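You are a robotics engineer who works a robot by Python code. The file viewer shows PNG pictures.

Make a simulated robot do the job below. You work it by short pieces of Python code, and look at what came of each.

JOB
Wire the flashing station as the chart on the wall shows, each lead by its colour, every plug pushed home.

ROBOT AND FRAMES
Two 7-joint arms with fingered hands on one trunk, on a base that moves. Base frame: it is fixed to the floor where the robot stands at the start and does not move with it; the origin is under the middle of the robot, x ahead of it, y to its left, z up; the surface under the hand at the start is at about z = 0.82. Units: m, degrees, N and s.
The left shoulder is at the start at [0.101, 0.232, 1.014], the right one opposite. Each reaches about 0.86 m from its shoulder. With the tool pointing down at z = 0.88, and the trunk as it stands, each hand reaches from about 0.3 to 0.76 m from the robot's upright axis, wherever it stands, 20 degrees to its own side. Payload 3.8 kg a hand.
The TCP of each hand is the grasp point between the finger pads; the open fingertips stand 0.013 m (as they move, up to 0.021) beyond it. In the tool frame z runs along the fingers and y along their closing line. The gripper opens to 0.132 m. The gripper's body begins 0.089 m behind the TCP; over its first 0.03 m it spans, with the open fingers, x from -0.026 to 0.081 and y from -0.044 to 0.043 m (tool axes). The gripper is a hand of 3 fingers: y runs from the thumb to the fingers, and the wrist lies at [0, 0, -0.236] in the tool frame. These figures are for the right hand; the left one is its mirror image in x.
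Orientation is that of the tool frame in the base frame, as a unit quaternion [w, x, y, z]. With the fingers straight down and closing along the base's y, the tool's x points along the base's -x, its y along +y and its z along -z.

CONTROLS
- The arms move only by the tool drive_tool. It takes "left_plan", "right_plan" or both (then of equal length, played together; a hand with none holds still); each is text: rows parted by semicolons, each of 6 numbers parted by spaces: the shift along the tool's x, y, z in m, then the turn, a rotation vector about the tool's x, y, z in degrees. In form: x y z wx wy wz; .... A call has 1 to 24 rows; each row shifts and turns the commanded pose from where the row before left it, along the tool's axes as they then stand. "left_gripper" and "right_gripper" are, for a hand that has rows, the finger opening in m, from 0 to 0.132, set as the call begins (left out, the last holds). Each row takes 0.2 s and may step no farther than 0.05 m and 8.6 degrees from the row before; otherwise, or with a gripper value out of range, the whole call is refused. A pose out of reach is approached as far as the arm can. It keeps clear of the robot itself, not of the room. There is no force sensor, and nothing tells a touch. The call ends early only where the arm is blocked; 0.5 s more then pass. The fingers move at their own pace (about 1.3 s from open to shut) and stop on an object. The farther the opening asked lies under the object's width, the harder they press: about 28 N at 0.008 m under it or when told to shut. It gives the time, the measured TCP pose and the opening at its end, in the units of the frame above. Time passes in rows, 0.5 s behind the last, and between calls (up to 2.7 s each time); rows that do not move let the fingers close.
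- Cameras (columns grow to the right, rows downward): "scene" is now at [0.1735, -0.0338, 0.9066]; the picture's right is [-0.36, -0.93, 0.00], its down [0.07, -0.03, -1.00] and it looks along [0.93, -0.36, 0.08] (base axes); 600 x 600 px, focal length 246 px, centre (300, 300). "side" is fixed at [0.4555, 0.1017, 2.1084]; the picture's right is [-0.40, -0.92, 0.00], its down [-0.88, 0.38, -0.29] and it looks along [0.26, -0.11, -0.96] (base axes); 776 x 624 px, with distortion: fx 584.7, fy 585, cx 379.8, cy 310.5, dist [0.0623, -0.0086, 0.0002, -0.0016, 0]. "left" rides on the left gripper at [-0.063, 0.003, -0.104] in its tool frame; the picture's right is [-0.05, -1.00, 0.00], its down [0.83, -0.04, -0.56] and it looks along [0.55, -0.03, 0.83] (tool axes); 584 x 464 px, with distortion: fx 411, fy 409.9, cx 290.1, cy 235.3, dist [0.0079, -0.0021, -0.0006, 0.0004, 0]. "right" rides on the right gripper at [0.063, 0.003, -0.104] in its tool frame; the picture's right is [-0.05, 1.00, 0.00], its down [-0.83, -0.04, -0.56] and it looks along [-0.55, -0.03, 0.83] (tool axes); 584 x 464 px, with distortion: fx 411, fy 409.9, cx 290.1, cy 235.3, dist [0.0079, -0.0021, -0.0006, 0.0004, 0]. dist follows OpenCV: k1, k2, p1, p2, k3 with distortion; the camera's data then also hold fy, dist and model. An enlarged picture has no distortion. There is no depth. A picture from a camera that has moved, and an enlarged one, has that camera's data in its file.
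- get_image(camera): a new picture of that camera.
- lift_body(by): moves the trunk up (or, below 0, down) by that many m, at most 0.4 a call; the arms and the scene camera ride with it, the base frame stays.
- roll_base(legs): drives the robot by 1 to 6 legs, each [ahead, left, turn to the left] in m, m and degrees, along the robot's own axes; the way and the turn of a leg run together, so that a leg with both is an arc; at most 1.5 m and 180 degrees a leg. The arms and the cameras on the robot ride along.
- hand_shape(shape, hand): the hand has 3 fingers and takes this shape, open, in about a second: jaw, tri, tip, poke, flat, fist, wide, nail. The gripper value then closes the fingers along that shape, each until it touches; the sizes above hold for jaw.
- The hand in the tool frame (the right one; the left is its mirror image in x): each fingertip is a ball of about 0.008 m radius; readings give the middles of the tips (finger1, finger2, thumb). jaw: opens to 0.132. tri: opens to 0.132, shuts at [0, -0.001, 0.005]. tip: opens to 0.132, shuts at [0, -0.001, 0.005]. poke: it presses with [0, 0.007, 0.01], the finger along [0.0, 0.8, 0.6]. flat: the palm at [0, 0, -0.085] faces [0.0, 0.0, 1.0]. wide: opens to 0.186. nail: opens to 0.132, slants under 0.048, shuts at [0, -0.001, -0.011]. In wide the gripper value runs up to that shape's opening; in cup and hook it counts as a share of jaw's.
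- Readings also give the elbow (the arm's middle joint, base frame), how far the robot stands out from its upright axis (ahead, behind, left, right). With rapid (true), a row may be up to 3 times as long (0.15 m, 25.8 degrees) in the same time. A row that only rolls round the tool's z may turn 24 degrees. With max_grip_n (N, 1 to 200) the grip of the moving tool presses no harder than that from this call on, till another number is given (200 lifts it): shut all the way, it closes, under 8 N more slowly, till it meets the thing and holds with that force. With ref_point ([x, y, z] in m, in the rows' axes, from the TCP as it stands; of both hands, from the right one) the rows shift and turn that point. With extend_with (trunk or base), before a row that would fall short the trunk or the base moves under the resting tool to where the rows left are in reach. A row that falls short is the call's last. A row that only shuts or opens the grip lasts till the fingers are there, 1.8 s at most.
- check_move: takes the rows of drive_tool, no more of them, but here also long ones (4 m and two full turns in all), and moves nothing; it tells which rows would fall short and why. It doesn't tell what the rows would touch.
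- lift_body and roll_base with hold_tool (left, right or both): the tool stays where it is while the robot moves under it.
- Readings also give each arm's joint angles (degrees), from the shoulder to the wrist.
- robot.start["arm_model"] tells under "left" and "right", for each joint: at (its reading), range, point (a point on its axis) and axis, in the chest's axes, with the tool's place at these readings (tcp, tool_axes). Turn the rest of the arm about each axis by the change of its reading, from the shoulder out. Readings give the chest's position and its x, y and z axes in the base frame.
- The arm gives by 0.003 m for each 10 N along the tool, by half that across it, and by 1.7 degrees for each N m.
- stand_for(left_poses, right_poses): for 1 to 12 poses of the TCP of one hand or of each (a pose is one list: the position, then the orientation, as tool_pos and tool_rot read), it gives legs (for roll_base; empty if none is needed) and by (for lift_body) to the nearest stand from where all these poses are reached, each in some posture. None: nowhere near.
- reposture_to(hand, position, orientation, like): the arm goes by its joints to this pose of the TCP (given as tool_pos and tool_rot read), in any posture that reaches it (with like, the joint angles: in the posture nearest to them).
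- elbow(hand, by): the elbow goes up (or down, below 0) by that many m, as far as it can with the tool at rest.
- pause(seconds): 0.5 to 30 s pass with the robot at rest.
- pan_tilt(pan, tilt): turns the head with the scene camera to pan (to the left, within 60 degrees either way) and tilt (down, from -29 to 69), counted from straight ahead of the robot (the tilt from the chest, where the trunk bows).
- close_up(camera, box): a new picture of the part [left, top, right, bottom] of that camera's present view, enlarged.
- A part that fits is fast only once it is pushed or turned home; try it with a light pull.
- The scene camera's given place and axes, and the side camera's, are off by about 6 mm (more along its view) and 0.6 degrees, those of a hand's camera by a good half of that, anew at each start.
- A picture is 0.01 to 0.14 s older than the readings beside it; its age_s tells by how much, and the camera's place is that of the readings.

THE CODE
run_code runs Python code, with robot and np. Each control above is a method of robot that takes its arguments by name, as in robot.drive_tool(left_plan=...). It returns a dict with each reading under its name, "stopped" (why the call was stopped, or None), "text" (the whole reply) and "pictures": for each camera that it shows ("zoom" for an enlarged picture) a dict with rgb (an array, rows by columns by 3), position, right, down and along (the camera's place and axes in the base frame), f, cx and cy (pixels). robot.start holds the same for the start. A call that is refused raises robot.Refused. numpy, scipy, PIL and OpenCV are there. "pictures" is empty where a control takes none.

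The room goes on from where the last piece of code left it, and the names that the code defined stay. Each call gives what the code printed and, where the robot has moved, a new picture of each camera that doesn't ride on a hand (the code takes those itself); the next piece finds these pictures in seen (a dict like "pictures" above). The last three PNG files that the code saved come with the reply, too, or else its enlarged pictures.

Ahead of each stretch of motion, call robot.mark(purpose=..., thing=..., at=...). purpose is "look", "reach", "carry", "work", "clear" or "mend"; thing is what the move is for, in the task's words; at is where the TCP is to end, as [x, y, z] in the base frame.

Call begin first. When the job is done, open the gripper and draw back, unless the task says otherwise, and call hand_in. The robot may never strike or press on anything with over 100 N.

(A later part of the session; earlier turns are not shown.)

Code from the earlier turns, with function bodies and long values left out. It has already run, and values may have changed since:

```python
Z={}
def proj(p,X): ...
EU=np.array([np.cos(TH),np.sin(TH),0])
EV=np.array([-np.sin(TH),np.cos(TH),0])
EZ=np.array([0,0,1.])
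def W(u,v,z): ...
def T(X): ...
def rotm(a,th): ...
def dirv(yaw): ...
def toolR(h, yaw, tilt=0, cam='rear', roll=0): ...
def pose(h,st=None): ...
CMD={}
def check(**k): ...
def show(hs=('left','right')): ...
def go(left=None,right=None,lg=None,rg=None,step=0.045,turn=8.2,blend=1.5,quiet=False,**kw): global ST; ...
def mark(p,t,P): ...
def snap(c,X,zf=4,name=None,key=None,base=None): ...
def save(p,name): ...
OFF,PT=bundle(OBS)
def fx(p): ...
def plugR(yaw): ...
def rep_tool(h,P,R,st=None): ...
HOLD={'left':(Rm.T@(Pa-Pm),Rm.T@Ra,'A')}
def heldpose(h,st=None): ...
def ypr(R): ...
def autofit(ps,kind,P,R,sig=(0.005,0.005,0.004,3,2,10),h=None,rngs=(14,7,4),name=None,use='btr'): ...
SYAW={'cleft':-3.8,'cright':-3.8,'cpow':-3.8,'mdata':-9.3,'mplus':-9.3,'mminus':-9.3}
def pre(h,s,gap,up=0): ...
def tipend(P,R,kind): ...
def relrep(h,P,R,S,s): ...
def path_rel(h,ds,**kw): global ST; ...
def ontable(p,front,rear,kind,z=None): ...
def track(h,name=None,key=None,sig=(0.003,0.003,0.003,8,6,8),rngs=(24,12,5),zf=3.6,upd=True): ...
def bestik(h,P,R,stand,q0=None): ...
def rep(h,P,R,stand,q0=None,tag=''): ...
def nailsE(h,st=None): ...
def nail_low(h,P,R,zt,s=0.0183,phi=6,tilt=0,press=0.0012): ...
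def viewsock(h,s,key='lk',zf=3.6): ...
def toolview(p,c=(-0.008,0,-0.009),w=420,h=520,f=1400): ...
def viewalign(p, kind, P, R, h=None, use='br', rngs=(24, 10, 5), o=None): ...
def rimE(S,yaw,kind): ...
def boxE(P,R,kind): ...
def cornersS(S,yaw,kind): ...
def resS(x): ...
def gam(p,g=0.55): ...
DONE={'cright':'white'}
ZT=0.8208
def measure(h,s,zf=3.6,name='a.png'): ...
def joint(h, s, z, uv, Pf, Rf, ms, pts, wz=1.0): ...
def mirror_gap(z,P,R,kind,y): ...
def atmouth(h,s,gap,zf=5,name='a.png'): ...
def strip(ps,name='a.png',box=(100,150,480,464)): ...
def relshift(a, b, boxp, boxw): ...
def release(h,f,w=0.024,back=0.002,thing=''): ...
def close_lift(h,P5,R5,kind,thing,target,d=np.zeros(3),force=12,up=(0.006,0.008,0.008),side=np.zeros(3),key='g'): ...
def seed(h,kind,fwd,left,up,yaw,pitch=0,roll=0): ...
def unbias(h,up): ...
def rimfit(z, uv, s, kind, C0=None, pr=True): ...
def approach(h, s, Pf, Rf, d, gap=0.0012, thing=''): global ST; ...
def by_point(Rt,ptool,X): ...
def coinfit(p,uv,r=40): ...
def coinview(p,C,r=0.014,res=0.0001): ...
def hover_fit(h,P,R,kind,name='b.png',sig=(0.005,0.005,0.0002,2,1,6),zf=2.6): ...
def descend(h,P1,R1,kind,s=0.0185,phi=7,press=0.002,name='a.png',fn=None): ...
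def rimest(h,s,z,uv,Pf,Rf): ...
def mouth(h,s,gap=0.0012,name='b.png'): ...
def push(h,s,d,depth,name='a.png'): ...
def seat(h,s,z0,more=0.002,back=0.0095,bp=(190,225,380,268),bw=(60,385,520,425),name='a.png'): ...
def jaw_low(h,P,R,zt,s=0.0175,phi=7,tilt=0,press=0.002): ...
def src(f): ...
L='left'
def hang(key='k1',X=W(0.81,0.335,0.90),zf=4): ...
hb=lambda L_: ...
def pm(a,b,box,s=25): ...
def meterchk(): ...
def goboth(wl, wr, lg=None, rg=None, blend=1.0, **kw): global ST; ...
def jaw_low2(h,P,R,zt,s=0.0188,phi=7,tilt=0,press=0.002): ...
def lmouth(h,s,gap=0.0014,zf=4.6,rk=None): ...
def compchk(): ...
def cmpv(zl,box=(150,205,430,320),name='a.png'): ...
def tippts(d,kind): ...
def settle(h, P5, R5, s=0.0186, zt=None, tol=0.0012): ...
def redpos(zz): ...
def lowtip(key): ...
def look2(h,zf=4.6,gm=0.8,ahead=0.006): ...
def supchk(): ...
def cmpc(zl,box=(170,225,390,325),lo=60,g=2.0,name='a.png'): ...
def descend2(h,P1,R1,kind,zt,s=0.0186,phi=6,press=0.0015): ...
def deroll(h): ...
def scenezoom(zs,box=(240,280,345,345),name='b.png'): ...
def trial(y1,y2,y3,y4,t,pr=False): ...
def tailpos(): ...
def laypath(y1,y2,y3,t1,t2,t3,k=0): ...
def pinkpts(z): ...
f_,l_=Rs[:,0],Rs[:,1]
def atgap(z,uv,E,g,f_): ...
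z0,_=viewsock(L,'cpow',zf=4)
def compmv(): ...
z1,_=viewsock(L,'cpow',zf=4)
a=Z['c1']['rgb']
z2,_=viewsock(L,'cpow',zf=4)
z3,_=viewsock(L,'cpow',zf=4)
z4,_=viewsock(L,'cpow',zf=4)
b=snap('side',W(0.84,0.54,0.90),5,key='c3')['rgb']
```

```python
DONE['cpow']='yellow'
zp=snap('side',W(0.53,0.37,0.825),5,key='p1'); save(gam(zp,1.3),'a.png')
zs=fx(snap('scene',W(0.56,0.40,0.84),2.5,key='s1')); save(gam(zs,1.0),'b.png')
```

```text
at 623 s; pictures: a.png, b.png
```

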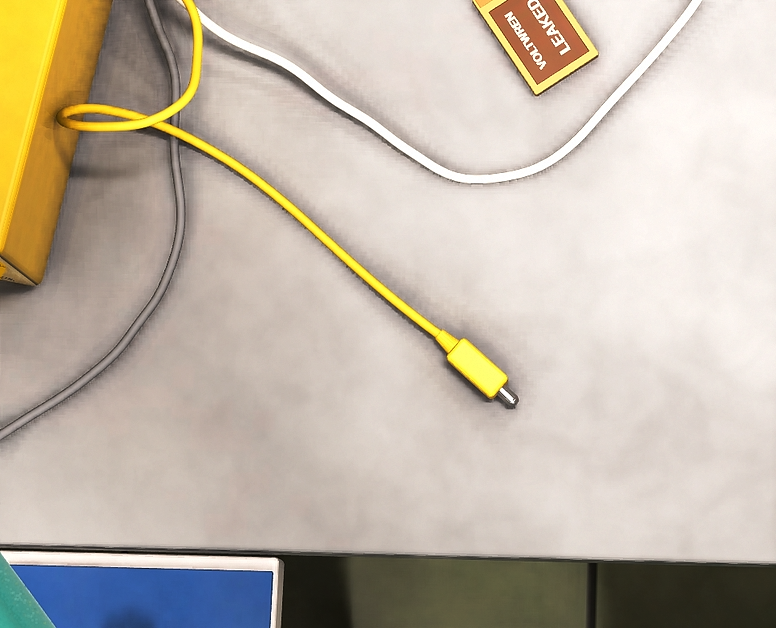

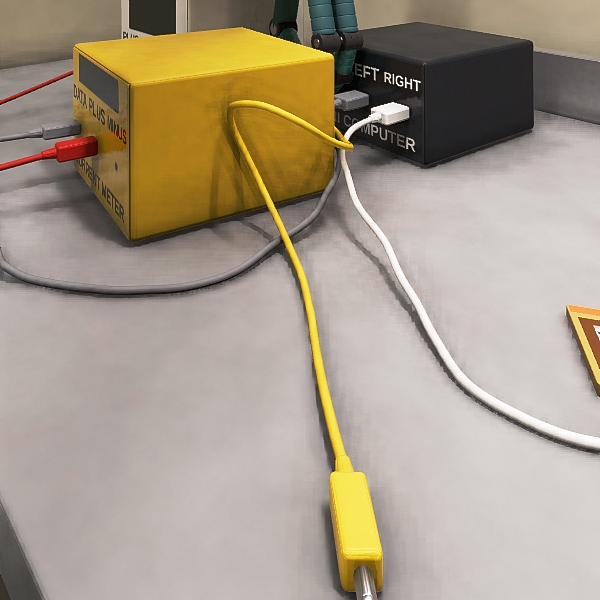

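```python
PY2,RY2=ontable(zp,(500,390),(455,347),'D'); PY2=PY2+0.004*EU+0.001*EV; print(T(PY2).round(4),ypr(RY2).round(1))
Pg,Rg=jaw_low2(L,PY2,RY2,ZT,s=0.0190,phi=6,press=0.0008)
Pc,Rc=release(L,f_,w=0.019,back=0.0035,thing='yellow lead in computer POWER')
wl=[(Pc+0.09*EZ-0.004*f_,Rc,0.025),(W(0.68,0.50,1.01),toolR(L,-50)),(Pg+0.11*EZ+0.015*EU+0.02*EV,toolR(L,ypr(RY2)[0]+2)),(Pg+0.035*EZ,Rg,0.025)]
r=check(left=wl)
if 'every row' in r['text']:
    mark('reach','yellow lead, second plug',Pg)
    go(left=wl,blend=1.0)
    P1,R1=hover_fit(L,PY2,RY2,'D')
```

```text
[0.5022 0.3208 0.8268] [-131.8    0.     0. ]
N 23 every row is in reach
left fingertips at the last pose, as now bent (base frame): [[0.615, 0.111, 0.862], [0.592, 0.104, 0.863], [0.615, 0.072, 0.864]]
rows 23 clock 629.1
left [0.5131 0.338  0.8698] err [-1.1  2.5  1.4] mm 0.3 deg w 0.019 q [100.8, 67.0, -72.5, 135.8, -89.8, 85.5, 28.7] elb [0.415 0.617 1.13 ] tips [[-0.0113, 0.0184, 0.0047], [0.0108, 0.0179, 0.0059], [-0.0001, -0.0193, 0.0053]]
auto dx [ 0.19 -0.49  0.02] [-0.3  0.2  1.6] sd [0.2  0.12 0.2 ] [1.1 0.9 0.3] n 78 in 61
[0.5017 0.321  0.8268] [-130.2    0.2   -0.3]
at 629 s; pictures: scene, side, b.png
```

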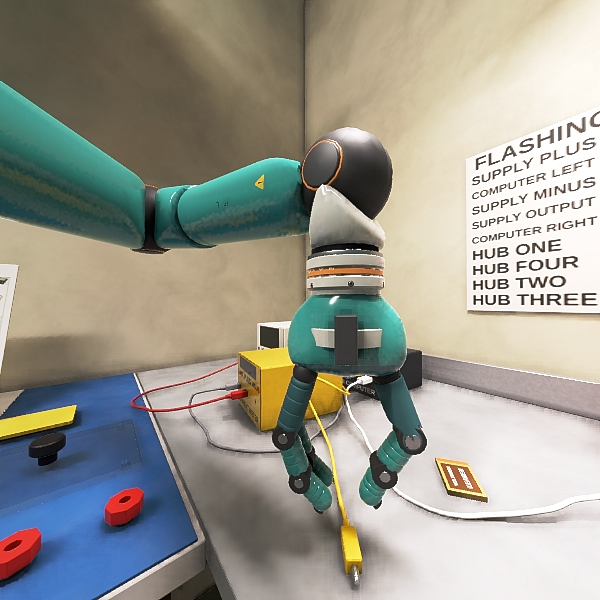

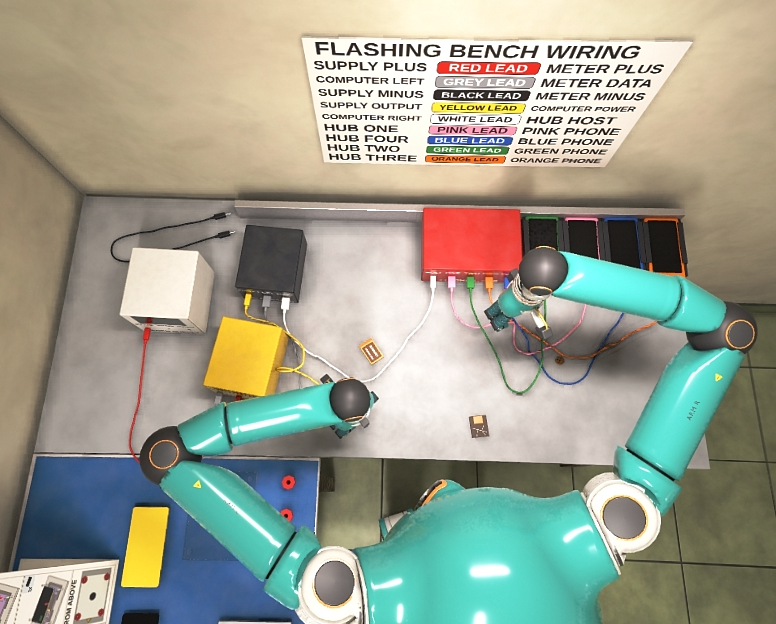

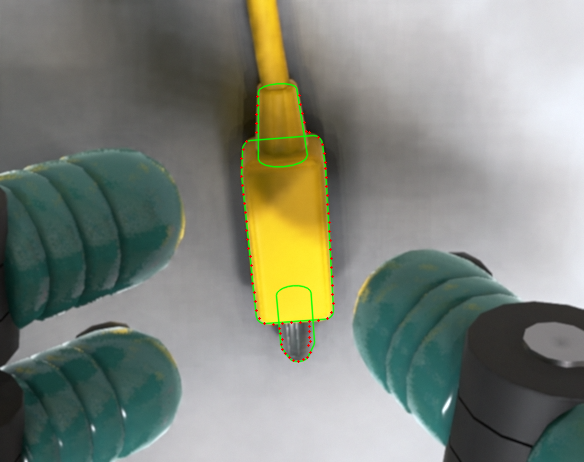

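```python
P5,R5=descend2(L,P1,R1,'D',ZT,s=0.0186,phi=6,press=0.0008)
f=dirv(ypr(R5)[0]); Pm,Rm=pose(L); fw=(P5-Pm)@f; print(fw)
if 0.0182<fw<0.0201:
    r=close_lift(L,P5,R5,'D','yellow lead to supply OUTPUT',PT['sout']-0.03*EU,force=18,key='g')
```

```text
rows 5 clock 630.3
left [0.5159 0.3333 0.8343] err [1.7 0.2 2.3] mm 0.7 deg w 0.0195 q [96.7, 64.5, -75.2, 134.7, -96.3, 83.7, 30.6] elb [0.422 0.617 1.106] tips [[-0.0113, 0.0184, 0.0047], [0.0108, 0.0179, 0.0059], [-0.0002, -0.0185, 0.0041]]
auto dx [-0.1   1.28  0.18] [-0.2  0.2  0. ] sd [0.32 0.11 0.39] [1.  1.  0.3] n 86 in 66
in hand: front face fwd/left/up mm [18.58  0.38 -7.25] yaw/pitch(down+)/roll [ 6.2  0.3 -0.9]
0.01849295983481885
left [0.5153 0.3353 0.8548] err [1.1 2.1 0.8] mm 0.5 deg w 0.0074 q [98.6, 65.6, -73.2, 135.2, -92.6, 85.2, 30.4] elb [0.42  0.615 1.117] tips [[-0.0122, 0.0101, 0.0048], [0.012, 0.011, 0.0046], [0.001, -0.0122, 0.0031]]
auto dx [0.64 1.43 1.55] [ 4.5 -1.4  0.2] sd [0.79 0.08 0.96] [1.5 1.2 0.2] n 58 in 45
in hand: front face fwd/left/up mm [19.06  1.9  -5.72] yaw/pitch(down+)/roll [ 6.4 -1.1  3.6]
at 633 s; pictures: scene, side, a.png
```

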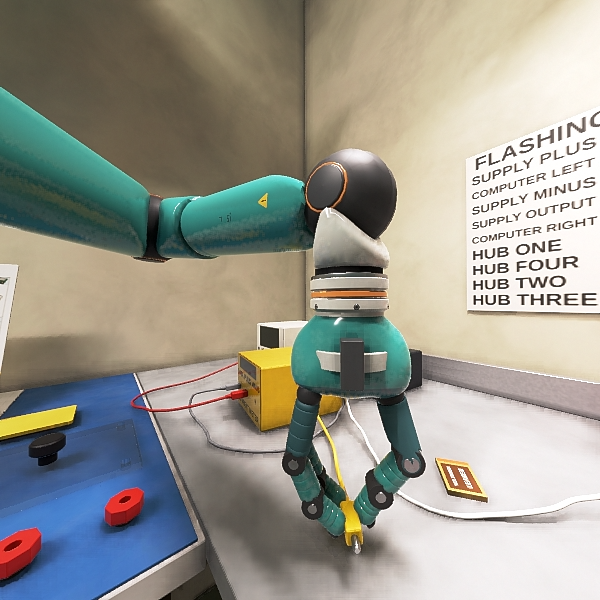

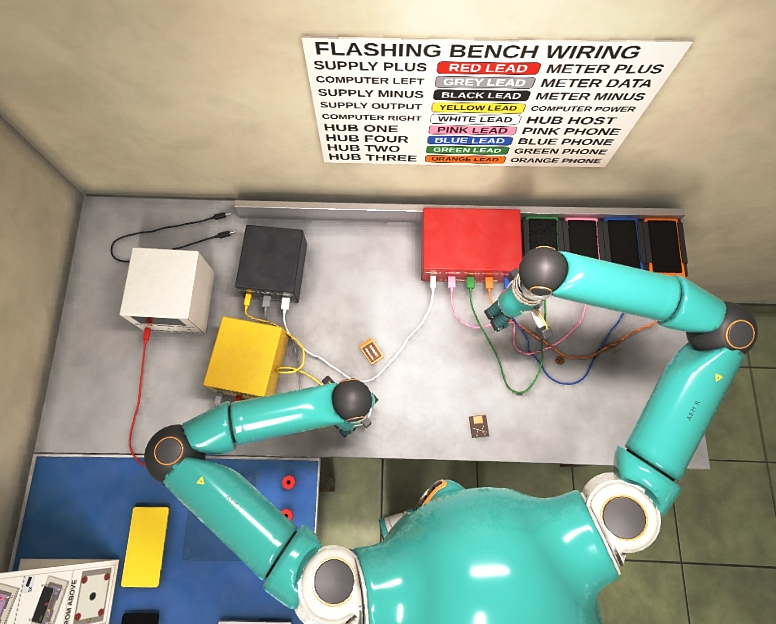

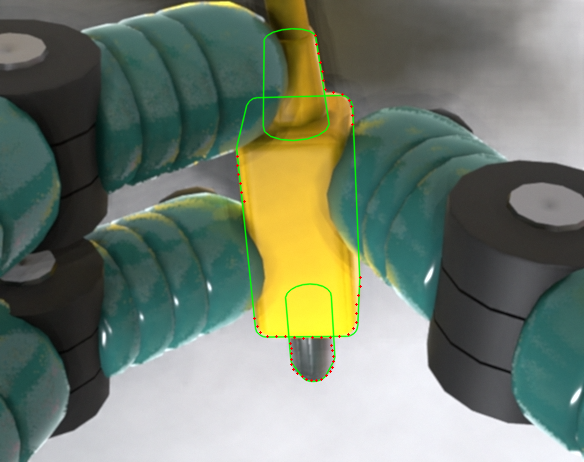

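```python
unbias(L,-6.5)
Pp,Rp=pre(L,'sout',0.010); print(T(Pp))
wl=[(W(0.53,0.37,0.96),toolR(L,-120),0.035),(W(0.57,0.50,1.05),toolR(L,-75),0.035),(W(0.615,0.64,1.03),toolR(L,-30),0.035)]
w2=[(Pp-0.012*EU+0.10*EZ,Rp,0.03),(Pp-0.004*EU+0.02*EZ,Rp,0.022),(Pp,Rp,0.012)]
r=check(left=wl+w2)
if 'every row' in r['text']:
    go(left=wl,blend=1.0)
    zs=snap('scene',W(0.62,0.56,0.94),2.5,key='s1'); save(gam(zs,0.9),'a.png')
    z=track(L,'b.png','g',zf=2.8,upd=False)
```

```text
hold [19.6 -1.9  6.5]
[0.6554 0.7091 0.8678]
N 25 every row is in reach
left fingertips at the last pose, as now bent (base frame): [[0.879, 0.368, 0.864], [0.898, 0.354, 0.864], [0.901, 0.38, 0.865]]
rows 16 clock 636.7
left [0.6142 0.6414 1.0282] err [-0.8  1.4 -1.8] mm 0.3 deg w 0.0071 q [109.6, 86.3, -68.5, 82.3, -78.3, 102.8, 68.0] elb [0.324 0.655 1.192] tips [[-0.0122, 0.0101, 0.0048], [0.012, 0.011, 0.0046], [0.0001, -0.0118, 0.0026]]
auto dx [-0.39  0.18  1.44] [-0.2 -1.5  0.7] sd [0.7  0.11 0.87] [1.5 1.1 0.2] n 57 in 45
in hand: front face fwd/left/up mm [19.22  1.97 -5.06] yaw/pitch(down+)/roll [ 7.  -2.7  3.4]
at 637 s; pictures: scene, side, a.png, b.png
```

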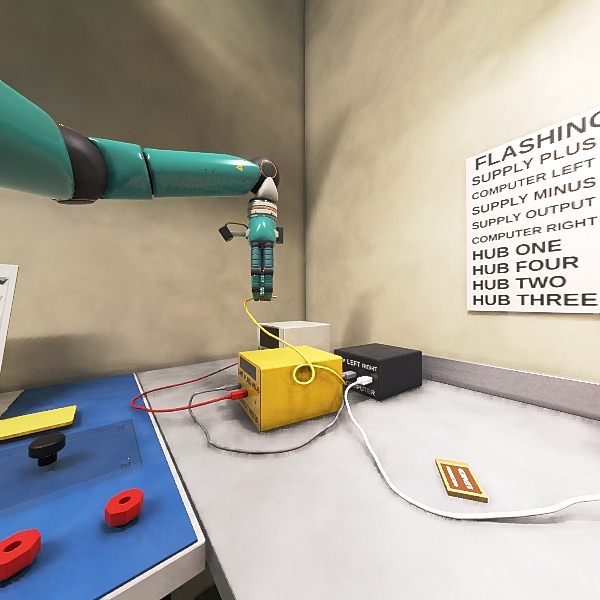

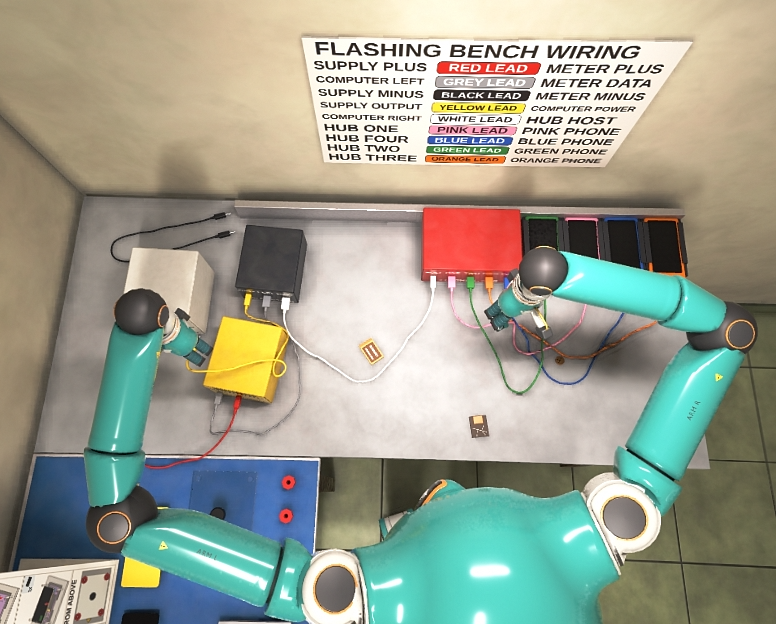

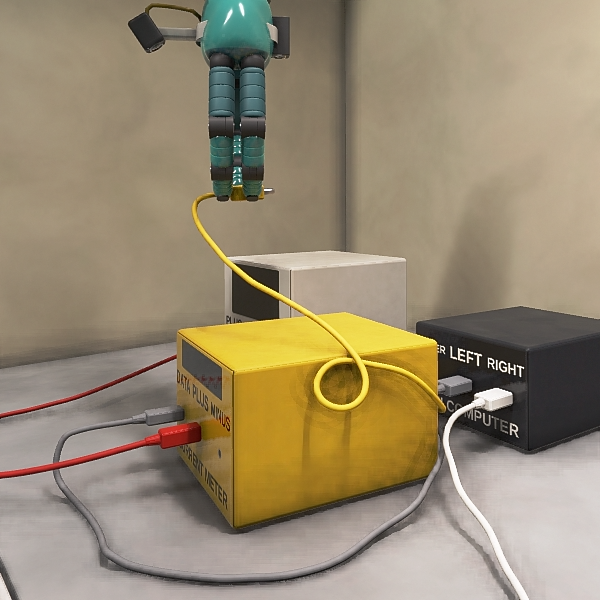

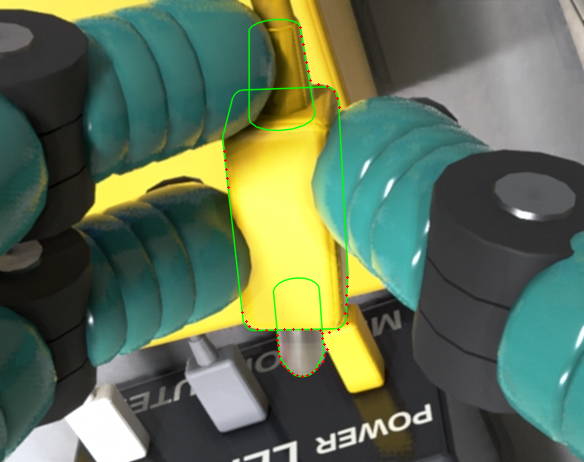

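```python
wl=[(W(0.645,0.655,1.12),toolR(L,-18,22),0.03),(W(0.66,0.66,1.19),toolR(L,-10,35),0.02)]
r=check(left=wl+[(Pp-0.012*EU+0.14*EZ,Rp,0.03)]+w2[1:])
if 'every row' in r['text']:
    go(left=wl,blend=1.0)
    zs=snap('scene',W(0.64,0.58,1.0),2.0,key='s1'); save(gam(zs,0.9),'a.png')
    z=track(L,'b.png','g',zf=2.8,upd=False)
    zg=snap('side',W(0.68,0.56,0.9),4,key='g5'); save(gam(zg,1.0),'c.png')
```

```text
N 22 every row is in reach
left fingertips at the last pose, as now bent (base frame): [[0.879, 0.368, 0.864], [0.899, 0.354, 0.864], [0.901, 0.379, 0.865]]
rows 8 clock 638.7
left [0.6612 0.6605 1.1914] err [1.2 0.5 1.4] mm 0.5 deg w 0.0071 q [119.0, 94.5, -60.0, 77.4, -72.9, 87.9, 81.9] elb [0.278 0.657 1.218] tips [[-0.0122, 0.0101, 0.0048], [0.012, 0.011, 0.0046], [0.0001, -0.0118, 0.0026]]
auto dx [0.33 0.11 0.48] [ 1.2 -2.3  0.8] sd [0.59 0.1  0.75] [1.6 1.1 0.2] n 58 in 47
in hand: front face fwd/left/up mm [19.96  2.04 -6.01] yaw/pitch(down+)/roll [ 7.1 -3.4  4.8]
at 640 s; pictures: scene, side, a.png, b.png, c.png
```

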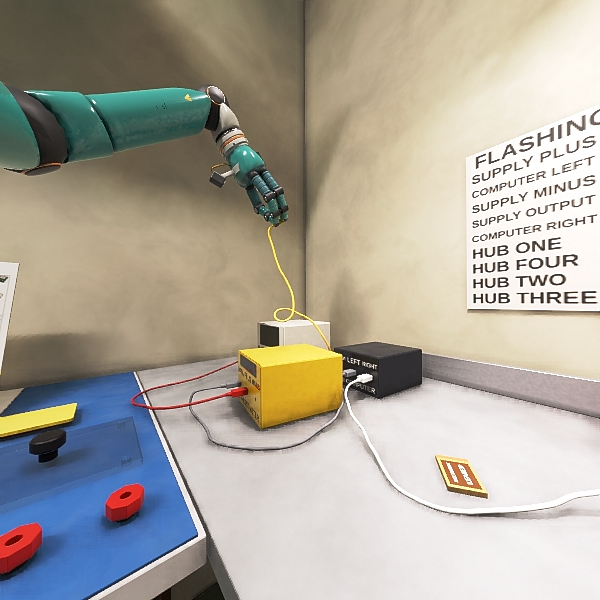

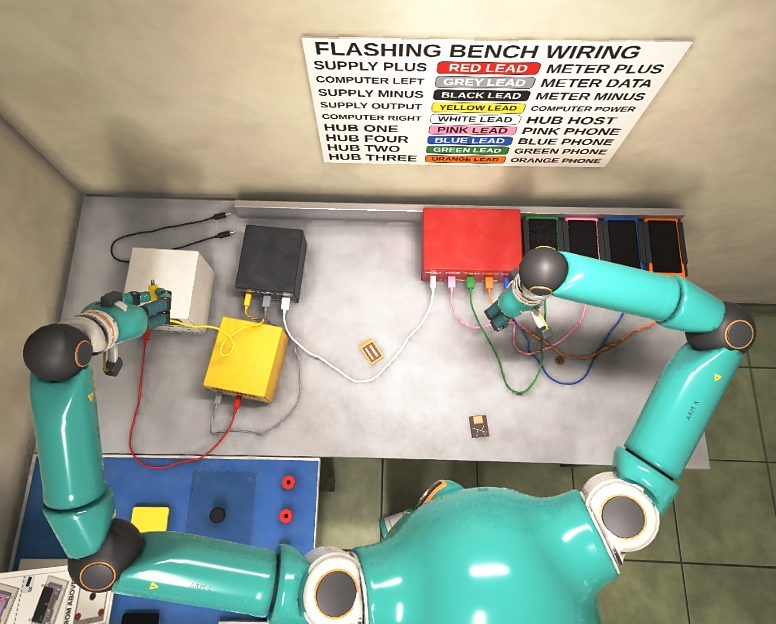

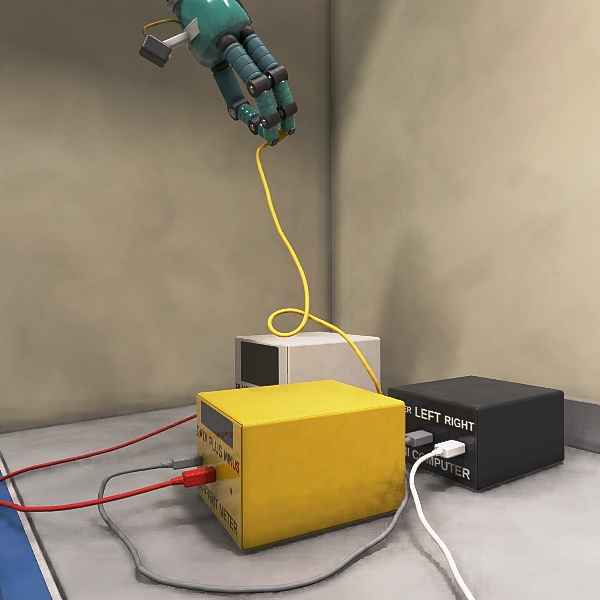

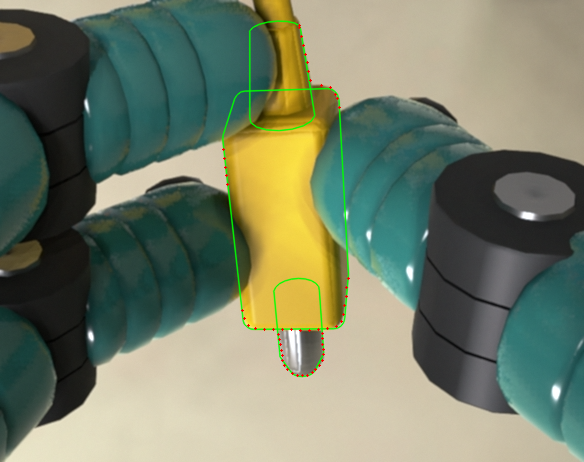

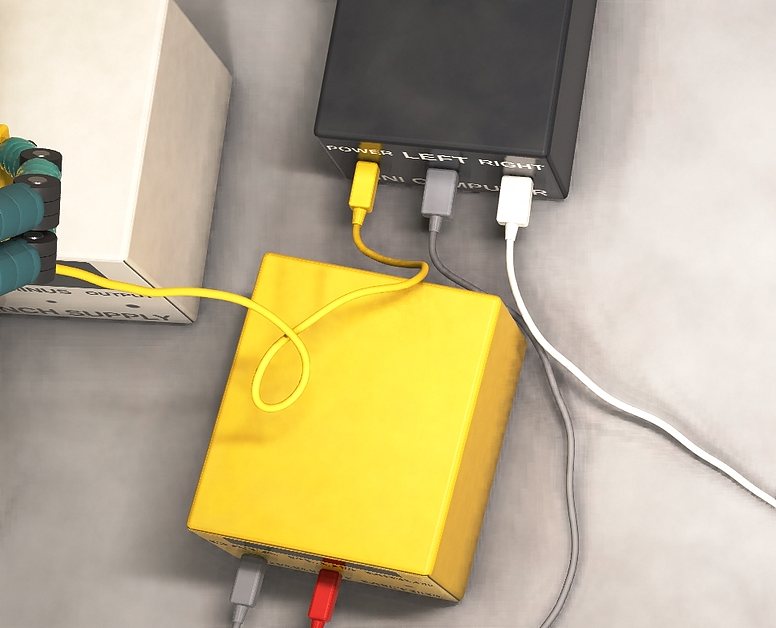

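```python
P,R=heldpose(L); Pq,Rq=autofit(z,'D',P,R,h=L,sig=(0.002,0.002,0.0003,3,2.0,3),rngs=(14,8,5),use='btr'); p,r_=rep_tool(L,Pq,Rq); HOLD[L]=(p,r_,'D')
Pp,Rp=pre(L,'sout',0.011)
wl=[(W(0.63,0.70,1.05),toolR(L,-10,12),0.035),(Pp-0.022*EU+0.055*EZ,Rp,0.03),(Pp-0.008*EU+0.008*EZ,Rp,0.018),(Pp,Rp,0.008)]
r=check(left=wl)
if 'every row' in r['text']:
    go(left=wl,blend=1.0)
    z,P,R=look2(L,zf=3.8,gm=1.0,ahead=0.006)
    Pf,Rf=autofit(z,'D',P,R,h=L,sig=(0.002,0.002,0.0003,3,2.0,3),rngs=(14,8,5),use='bt',name='b.png'); rep_tool(L,Pf,Rf)
```

```text
auto dx [0.68 0.06 0.04] [ 1.4 -1.7  0.7] sd [0.25 0.08 0.28] [1.3 1.  0.3] n 58 in 44
in hand: front face fwd/left/up mm [20.31  2.07 -6.45] yaw/pitch(down+)/roll [ 7.  -2.8  5. ]
N 15 every row is in reach
left fingertips at the last pose, as now bent (base frame): [[0.878, 0.369, 0.865], [0.897, 0.355, 0.864], [0.899, 0.38, 0.865]]
rows 14 clock 646.1
left [0.6561 0.7104 0.87  ] err [2.1 1.  1.6] mm 0.3 deg w 0.007 q [97.1, 72.9, -75.2, 53.7, -78.1, 89.5, 68.3] elb [0.387 0.641 1.125] tips [[-0.0122, 0.0086, 0.0053], [0.012, 0.011, 0.0046], [0.0001, -0.0118, 0.0026]]
auto dx [ 0.33 -0.01  0.02] [ 1.1 -1.   0. ] sd [0.23 0.06 0.29] [1.  0.6 0.4] n 58 in 46
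in hand: front face fwd/left/up mm [20.63  2.1  -6.41] yaw/pitch(down+)/roll [ 6.9 -3.8  6.1]
at 646 s; pictures: scene, side, a.png, b.png
```

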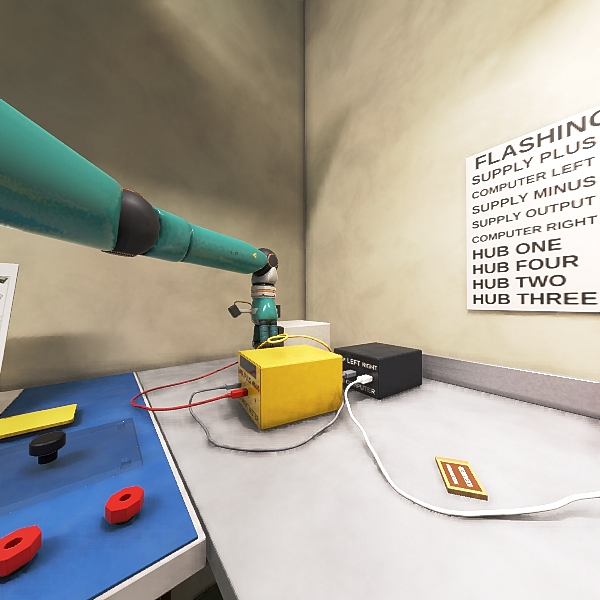

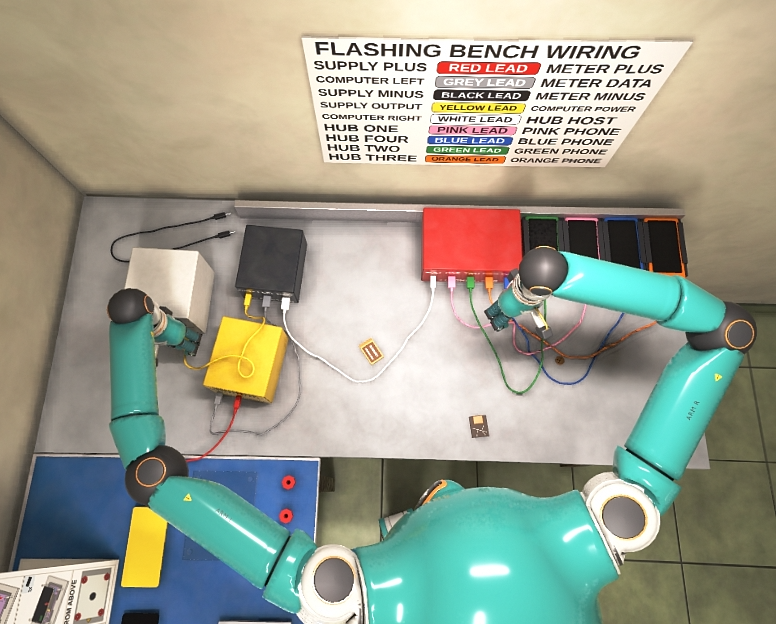

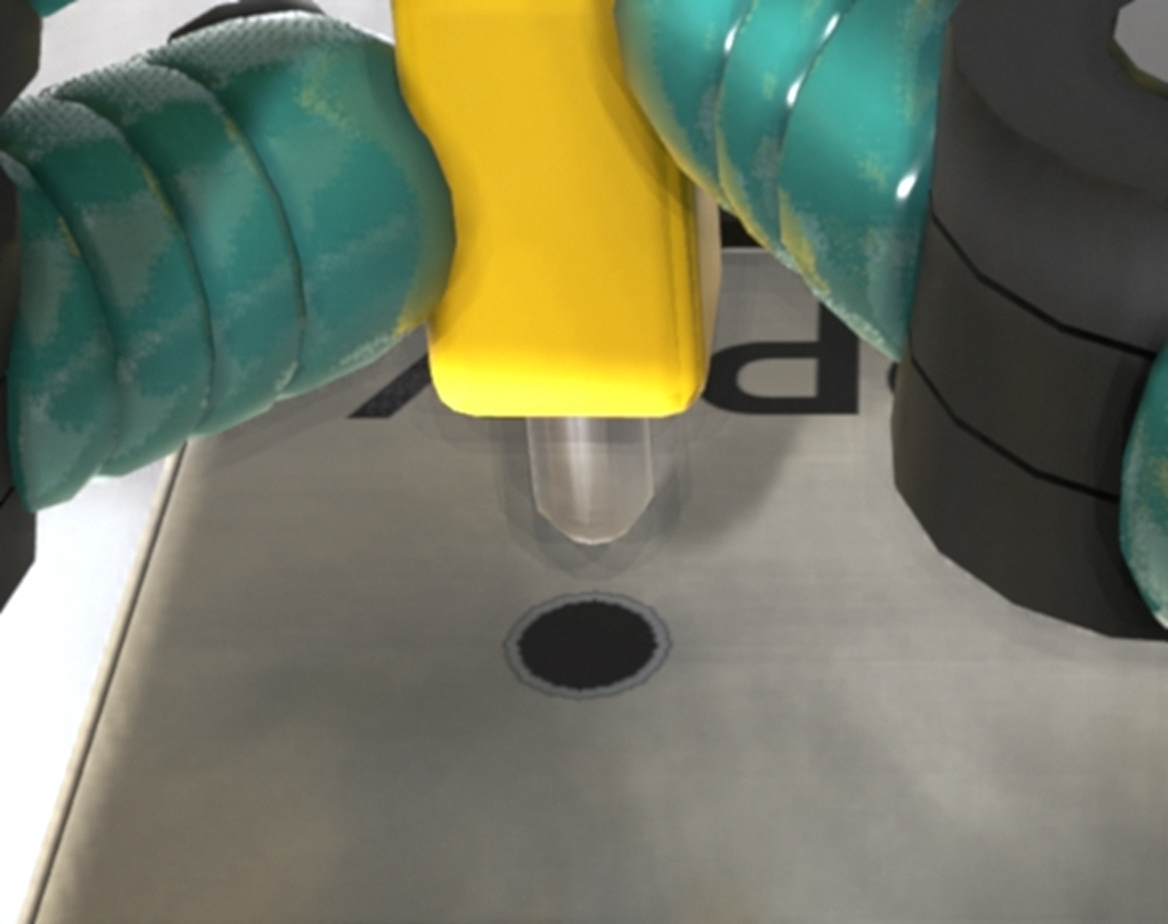

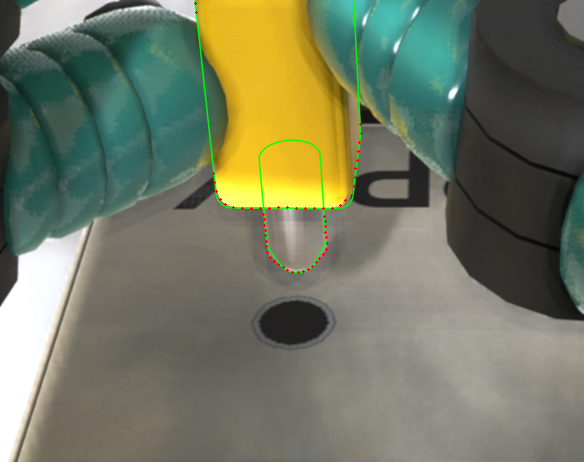

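```python
uv=np.array([587,645])/2
Rs=plugR(SYAW['sout']); f_,l_=Rs[:,0],Rs[:,1]
Rf=Rf@rotm(np.array([0,1.,0]),np.radians(1.2)); print(ypr(Rf)); E=tipend(Pf,Rf,'D'); print(T(E))
g0=(PT['sout']-E)@f_
for g in (g0-0.002,g0,g0+0.002):
    X=atgap(z,uv,E,g,f_); print(T(X).round(4),end=' '); relrep(L,Pf,Rf,X,'sout')
    print('   rim width',np.linalg.norm(atgap(z,np.array([503,647])/2,E,g,f_)-atgap(z,np.array([671,643])/2,E,g,f_)).round(5),'lower edge z',atgap(z,np.array([750,247])/2,E,g,f_)[2].round(4))
```

```text
[-1.8982  0.1383  1.0474]
[0.6862 0.7083 0.8627]
[0.6927 0.7073 0.8637] socket from tip: ahead/left/up mm [ 6.56 -0.82  1.04] plug yaw/pitch/roll [-0.2  0.1  1. ]
   rim width 0.00799 lower edge z 0.8293
[0.6947 0.7069 0.8613] socket from tip: ahead/left/up mm [ 8.56 -1.16 -1.32] plug yaw/pitch/roll [-0.2  0.1  1. ]
   rim width 0.00815 lower edge z 0.8263
[0.6967 0.7065 0.859 ] socket from tip: ahead/left/up mm [10.56 -1.5  -3.67] plug yaw/pitch/roll [-0.2  0.1  1. ]
   rim width 0.00832 lower edge z 0.8232
at 646 s; pictures: none, as the robot has not moved
```

```python
d=np.array([0.0085,-0.0012,-0.0013])
S=approach(L,'sout',Pf,Rf,d,gap=0.0022,thing='yellow lead into supply OUTPUT')
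z,P,R=look2(L,zf=4.6,gm=1.0,ahead=0.006)
Pf,Rf=autofit(z,'D',P,R,h=L,sig=(0.001,0.001,0.0002,2,0.7,2),rngs=(10,6,4),use='bt',name='b.png'); rep_tool(L,Pf,Rf)
E=tipend(Pf,Rf,'D'); print(T(E),proj(z,E)*2,(S-E)@f_)
```

```text
left [0.6634 0.7096 0.8675] err [3.2 1.5 0.5] mm 0.2 deg w 0.007 q [97.2, 71.1, -74.9, 50.2, -77.4, 89.9, 67.0] elb [0.392 0.634 1.12 ] tips [[-0.0122, 0.0086, 0.0053], [0.012, 0.011, 0.0046], [0.0001, -0.0118, 0.0026]]
auto dx [-0.01  0.    0.02] [ 0.2 -0.7 -0.1] sd [0.16 0.05 0.19] [0.8 0.4 0.5] n 68 in 49
in hand: front face fwd/left/up mm [20.62  2.1  -6.38] yaw/pitch(down+)/roll [ 6.9 -3.3  6.2]
[0.6935 0.7076 0.8604] [556.5664 520.743 ] 0.0011505064159972734
at 647 s; pictures: scene, side, a.png, b.png
```

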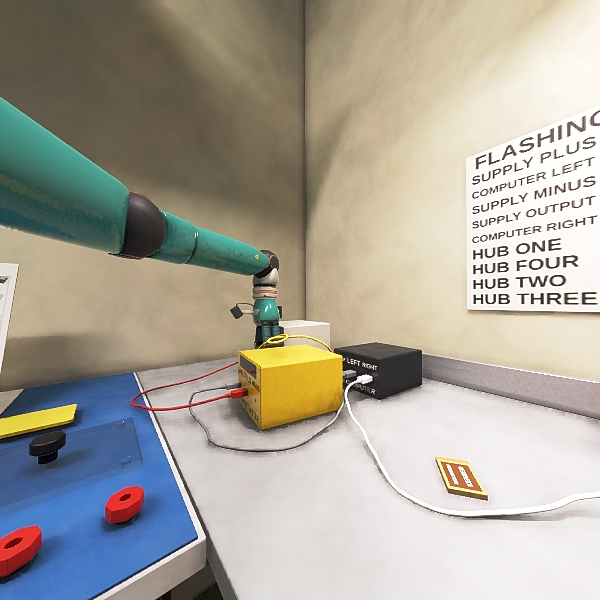

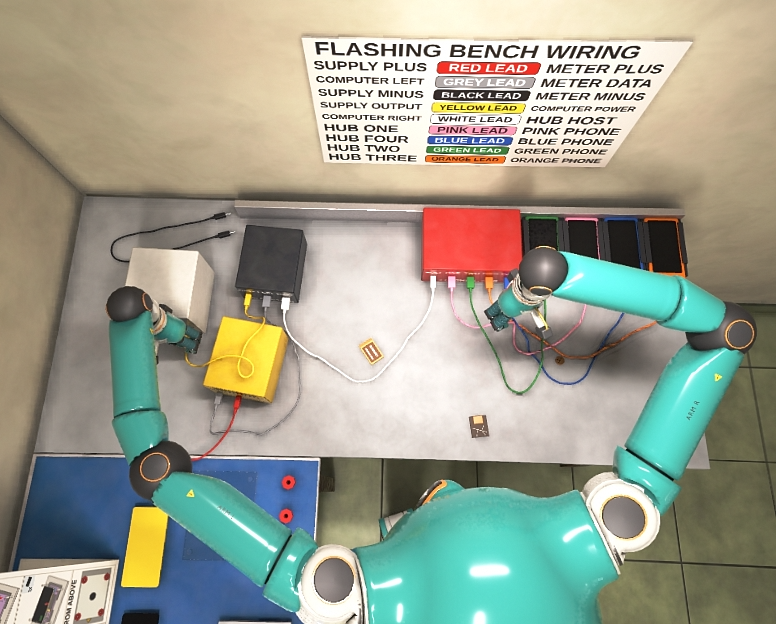

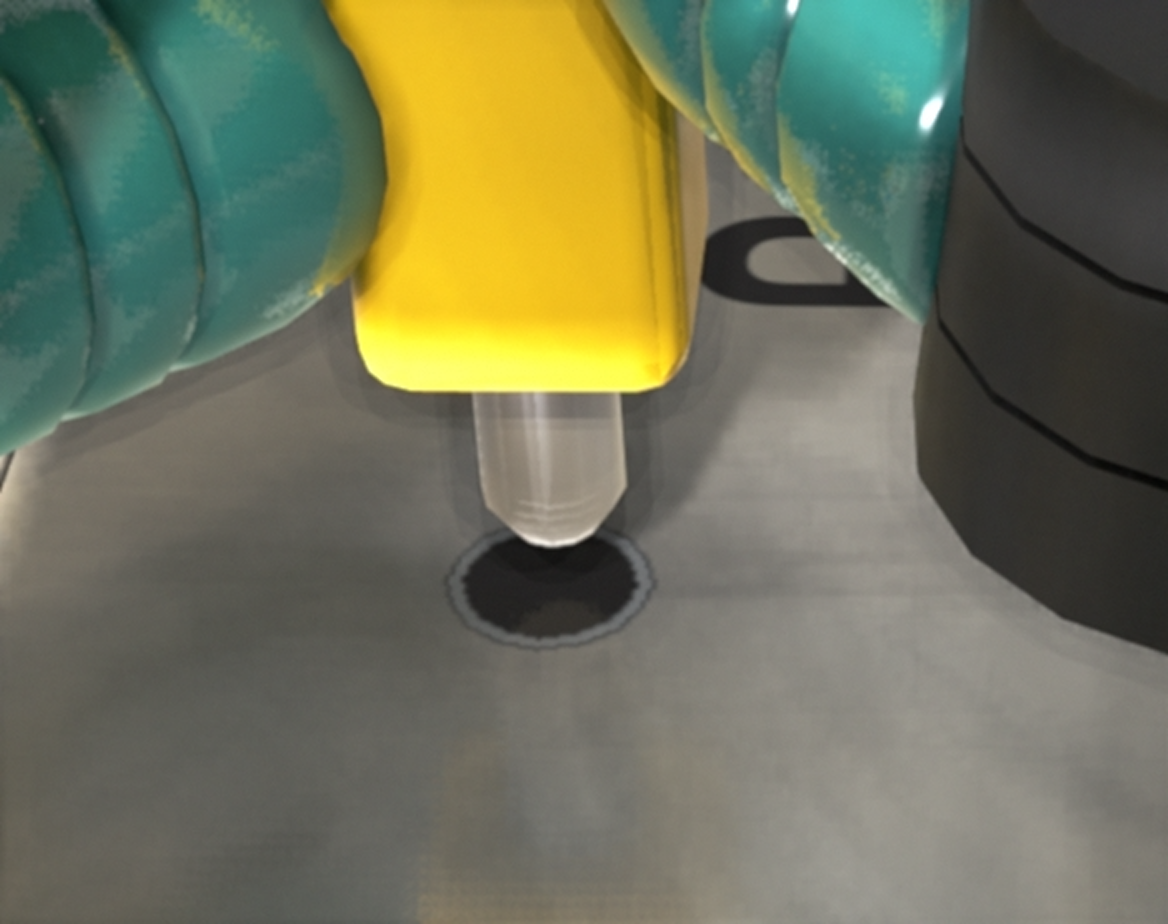

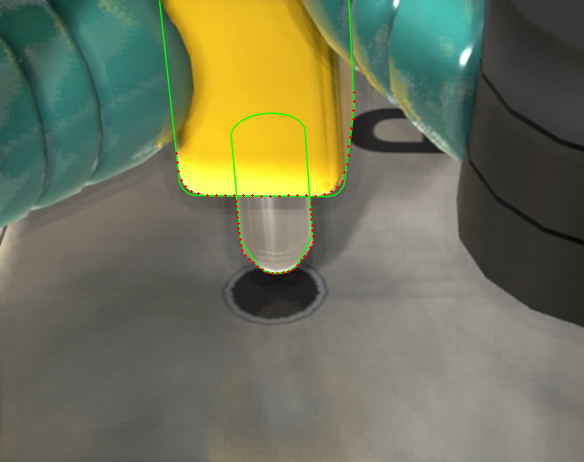

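```python
snap('side',W(0.78,0.74,0.94),5,key='c0')
mark('work','push yellow lead home into supply OUTPUT',CMD[L][0]+0.016*f_)
path_rel(L,[-0.0003*l_+0.0021*EZ,0.0014*f_]+[0.003*f_]*3+[0.0028*f_+0.0006*l_-0.0005*EZ]*2); show((L,))
z0,_=viewsock(L,'sout',zf=4); save(gam(z0,0.9),'a.png')
b=snap('side',W(0.78,0.74,0.94),5,key='c1')['rgb']; a=Z['c0']['rgb']; save(np.hstack([a,b]),'b.png')
```

```text
left [0.6731 0.7098 0.8677] err [-3.1  1.3 -0.4] mm 0.4 deg w 0.007 q [98.5, 67.1, -75.3, 43.3, -78.2, 91.4, 64.2] elb [0.414 0.621 1.116] tips [[-0.0122, 0.0086, 0.0053], [0.0119, 0.0115, 0.006], [0.0001, -0.0118, 0.0026]]
at 649 s; pictures: scene, side, a.png, b.png
```

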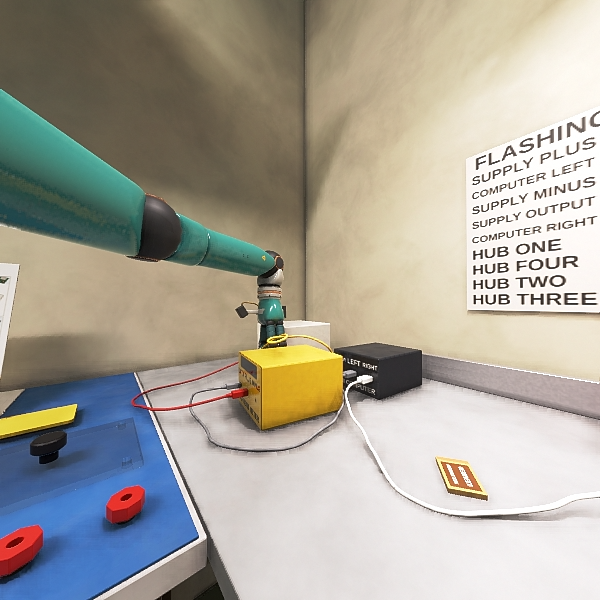

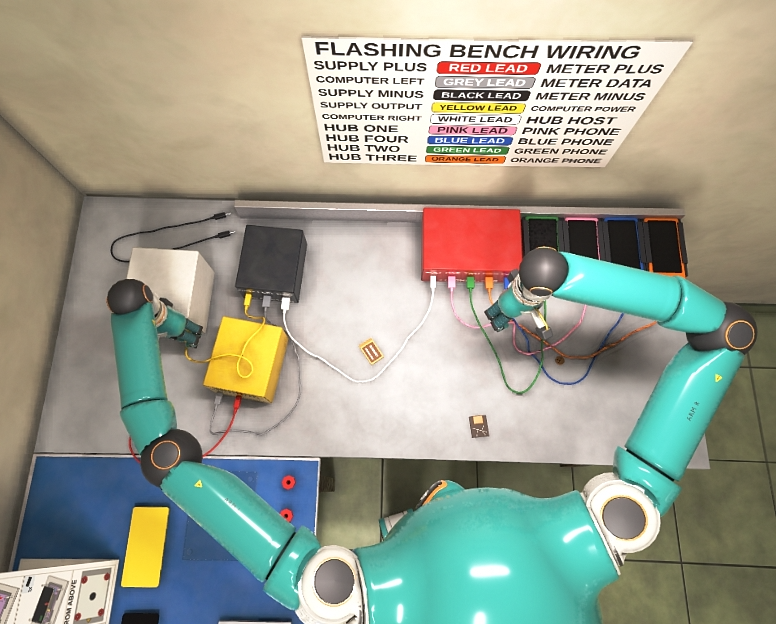

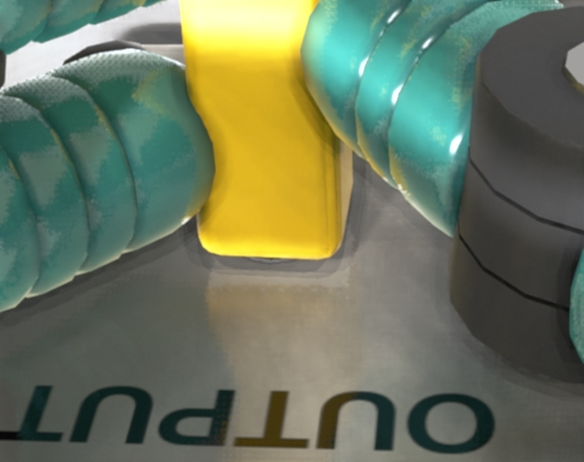

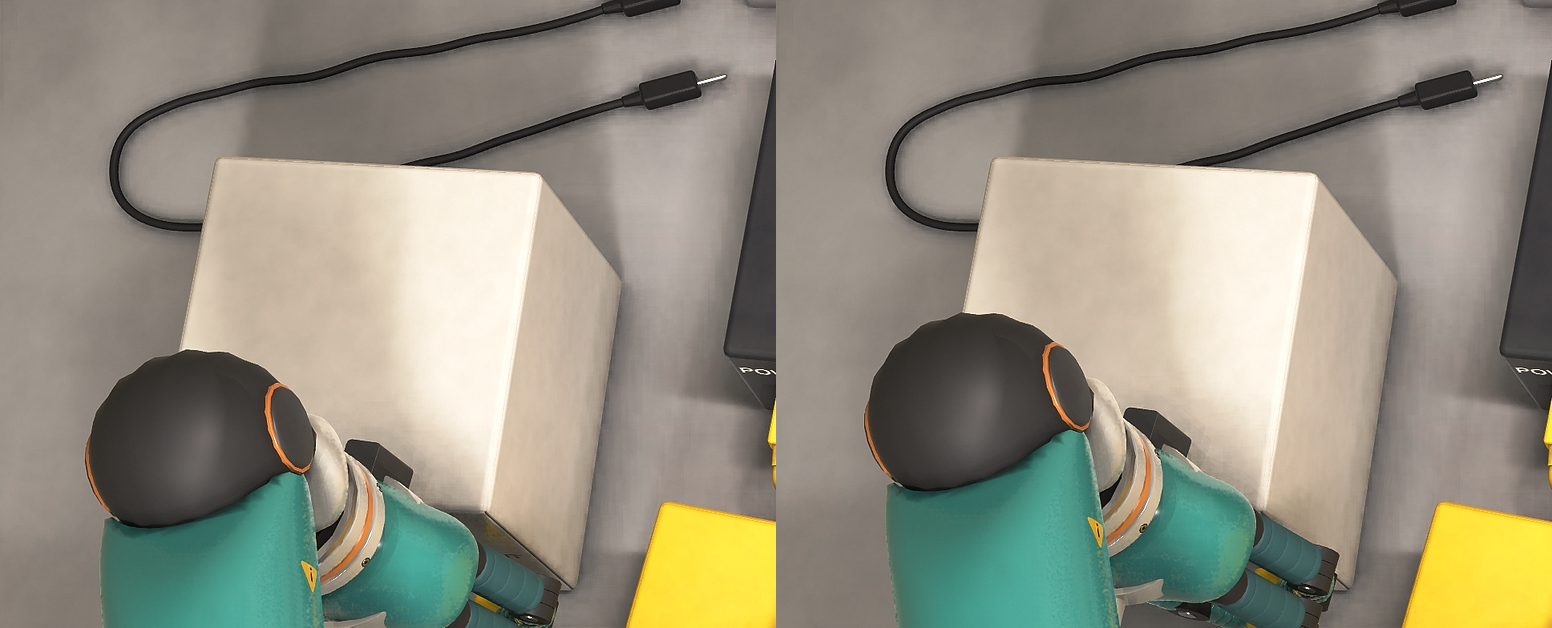

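```python
path_rel(L,[0.00175*f_+0.0005*l_-0.0004*EZ]*2); show((L,))
z1,_=viewsock(L,'sout',zf=4); cmpv([z0,z1])
print(relshift(z0,z1,(190,220,355,262),(20,380,500,455)))
b=snap('side',W(0.78,0.74,0.94),5,key='c1')['rgb']; print(pm(a,b,(195,140,250,190)),pm(a,b,(515,155,570,205)))
```

```text
left [0.6755 0.7112 0.868 ] err [-4.3  1.8  0.7] mm 0.3 deg w 0.0071 q [98.7, 66.4, -75.3, 41.9, -78.3, 91.4, 63.4] elb [0.415 0.618 1.114] tips [[-0.0117, 0.0106, 0.0047], [0.0119, 0.0115, 0.006], [-0.0003, -0.0099, 0.0031]]
[(np.int64(-6), np.int64(-2), 0.96), (np.int64(-9), np.int64(-15), 0.99)]
(np.int64(0), np.int64(0), 0.99) (np.int64(0), np.int64(0), 1.0)
at 649 s; pictures: scene, side, a.png
```

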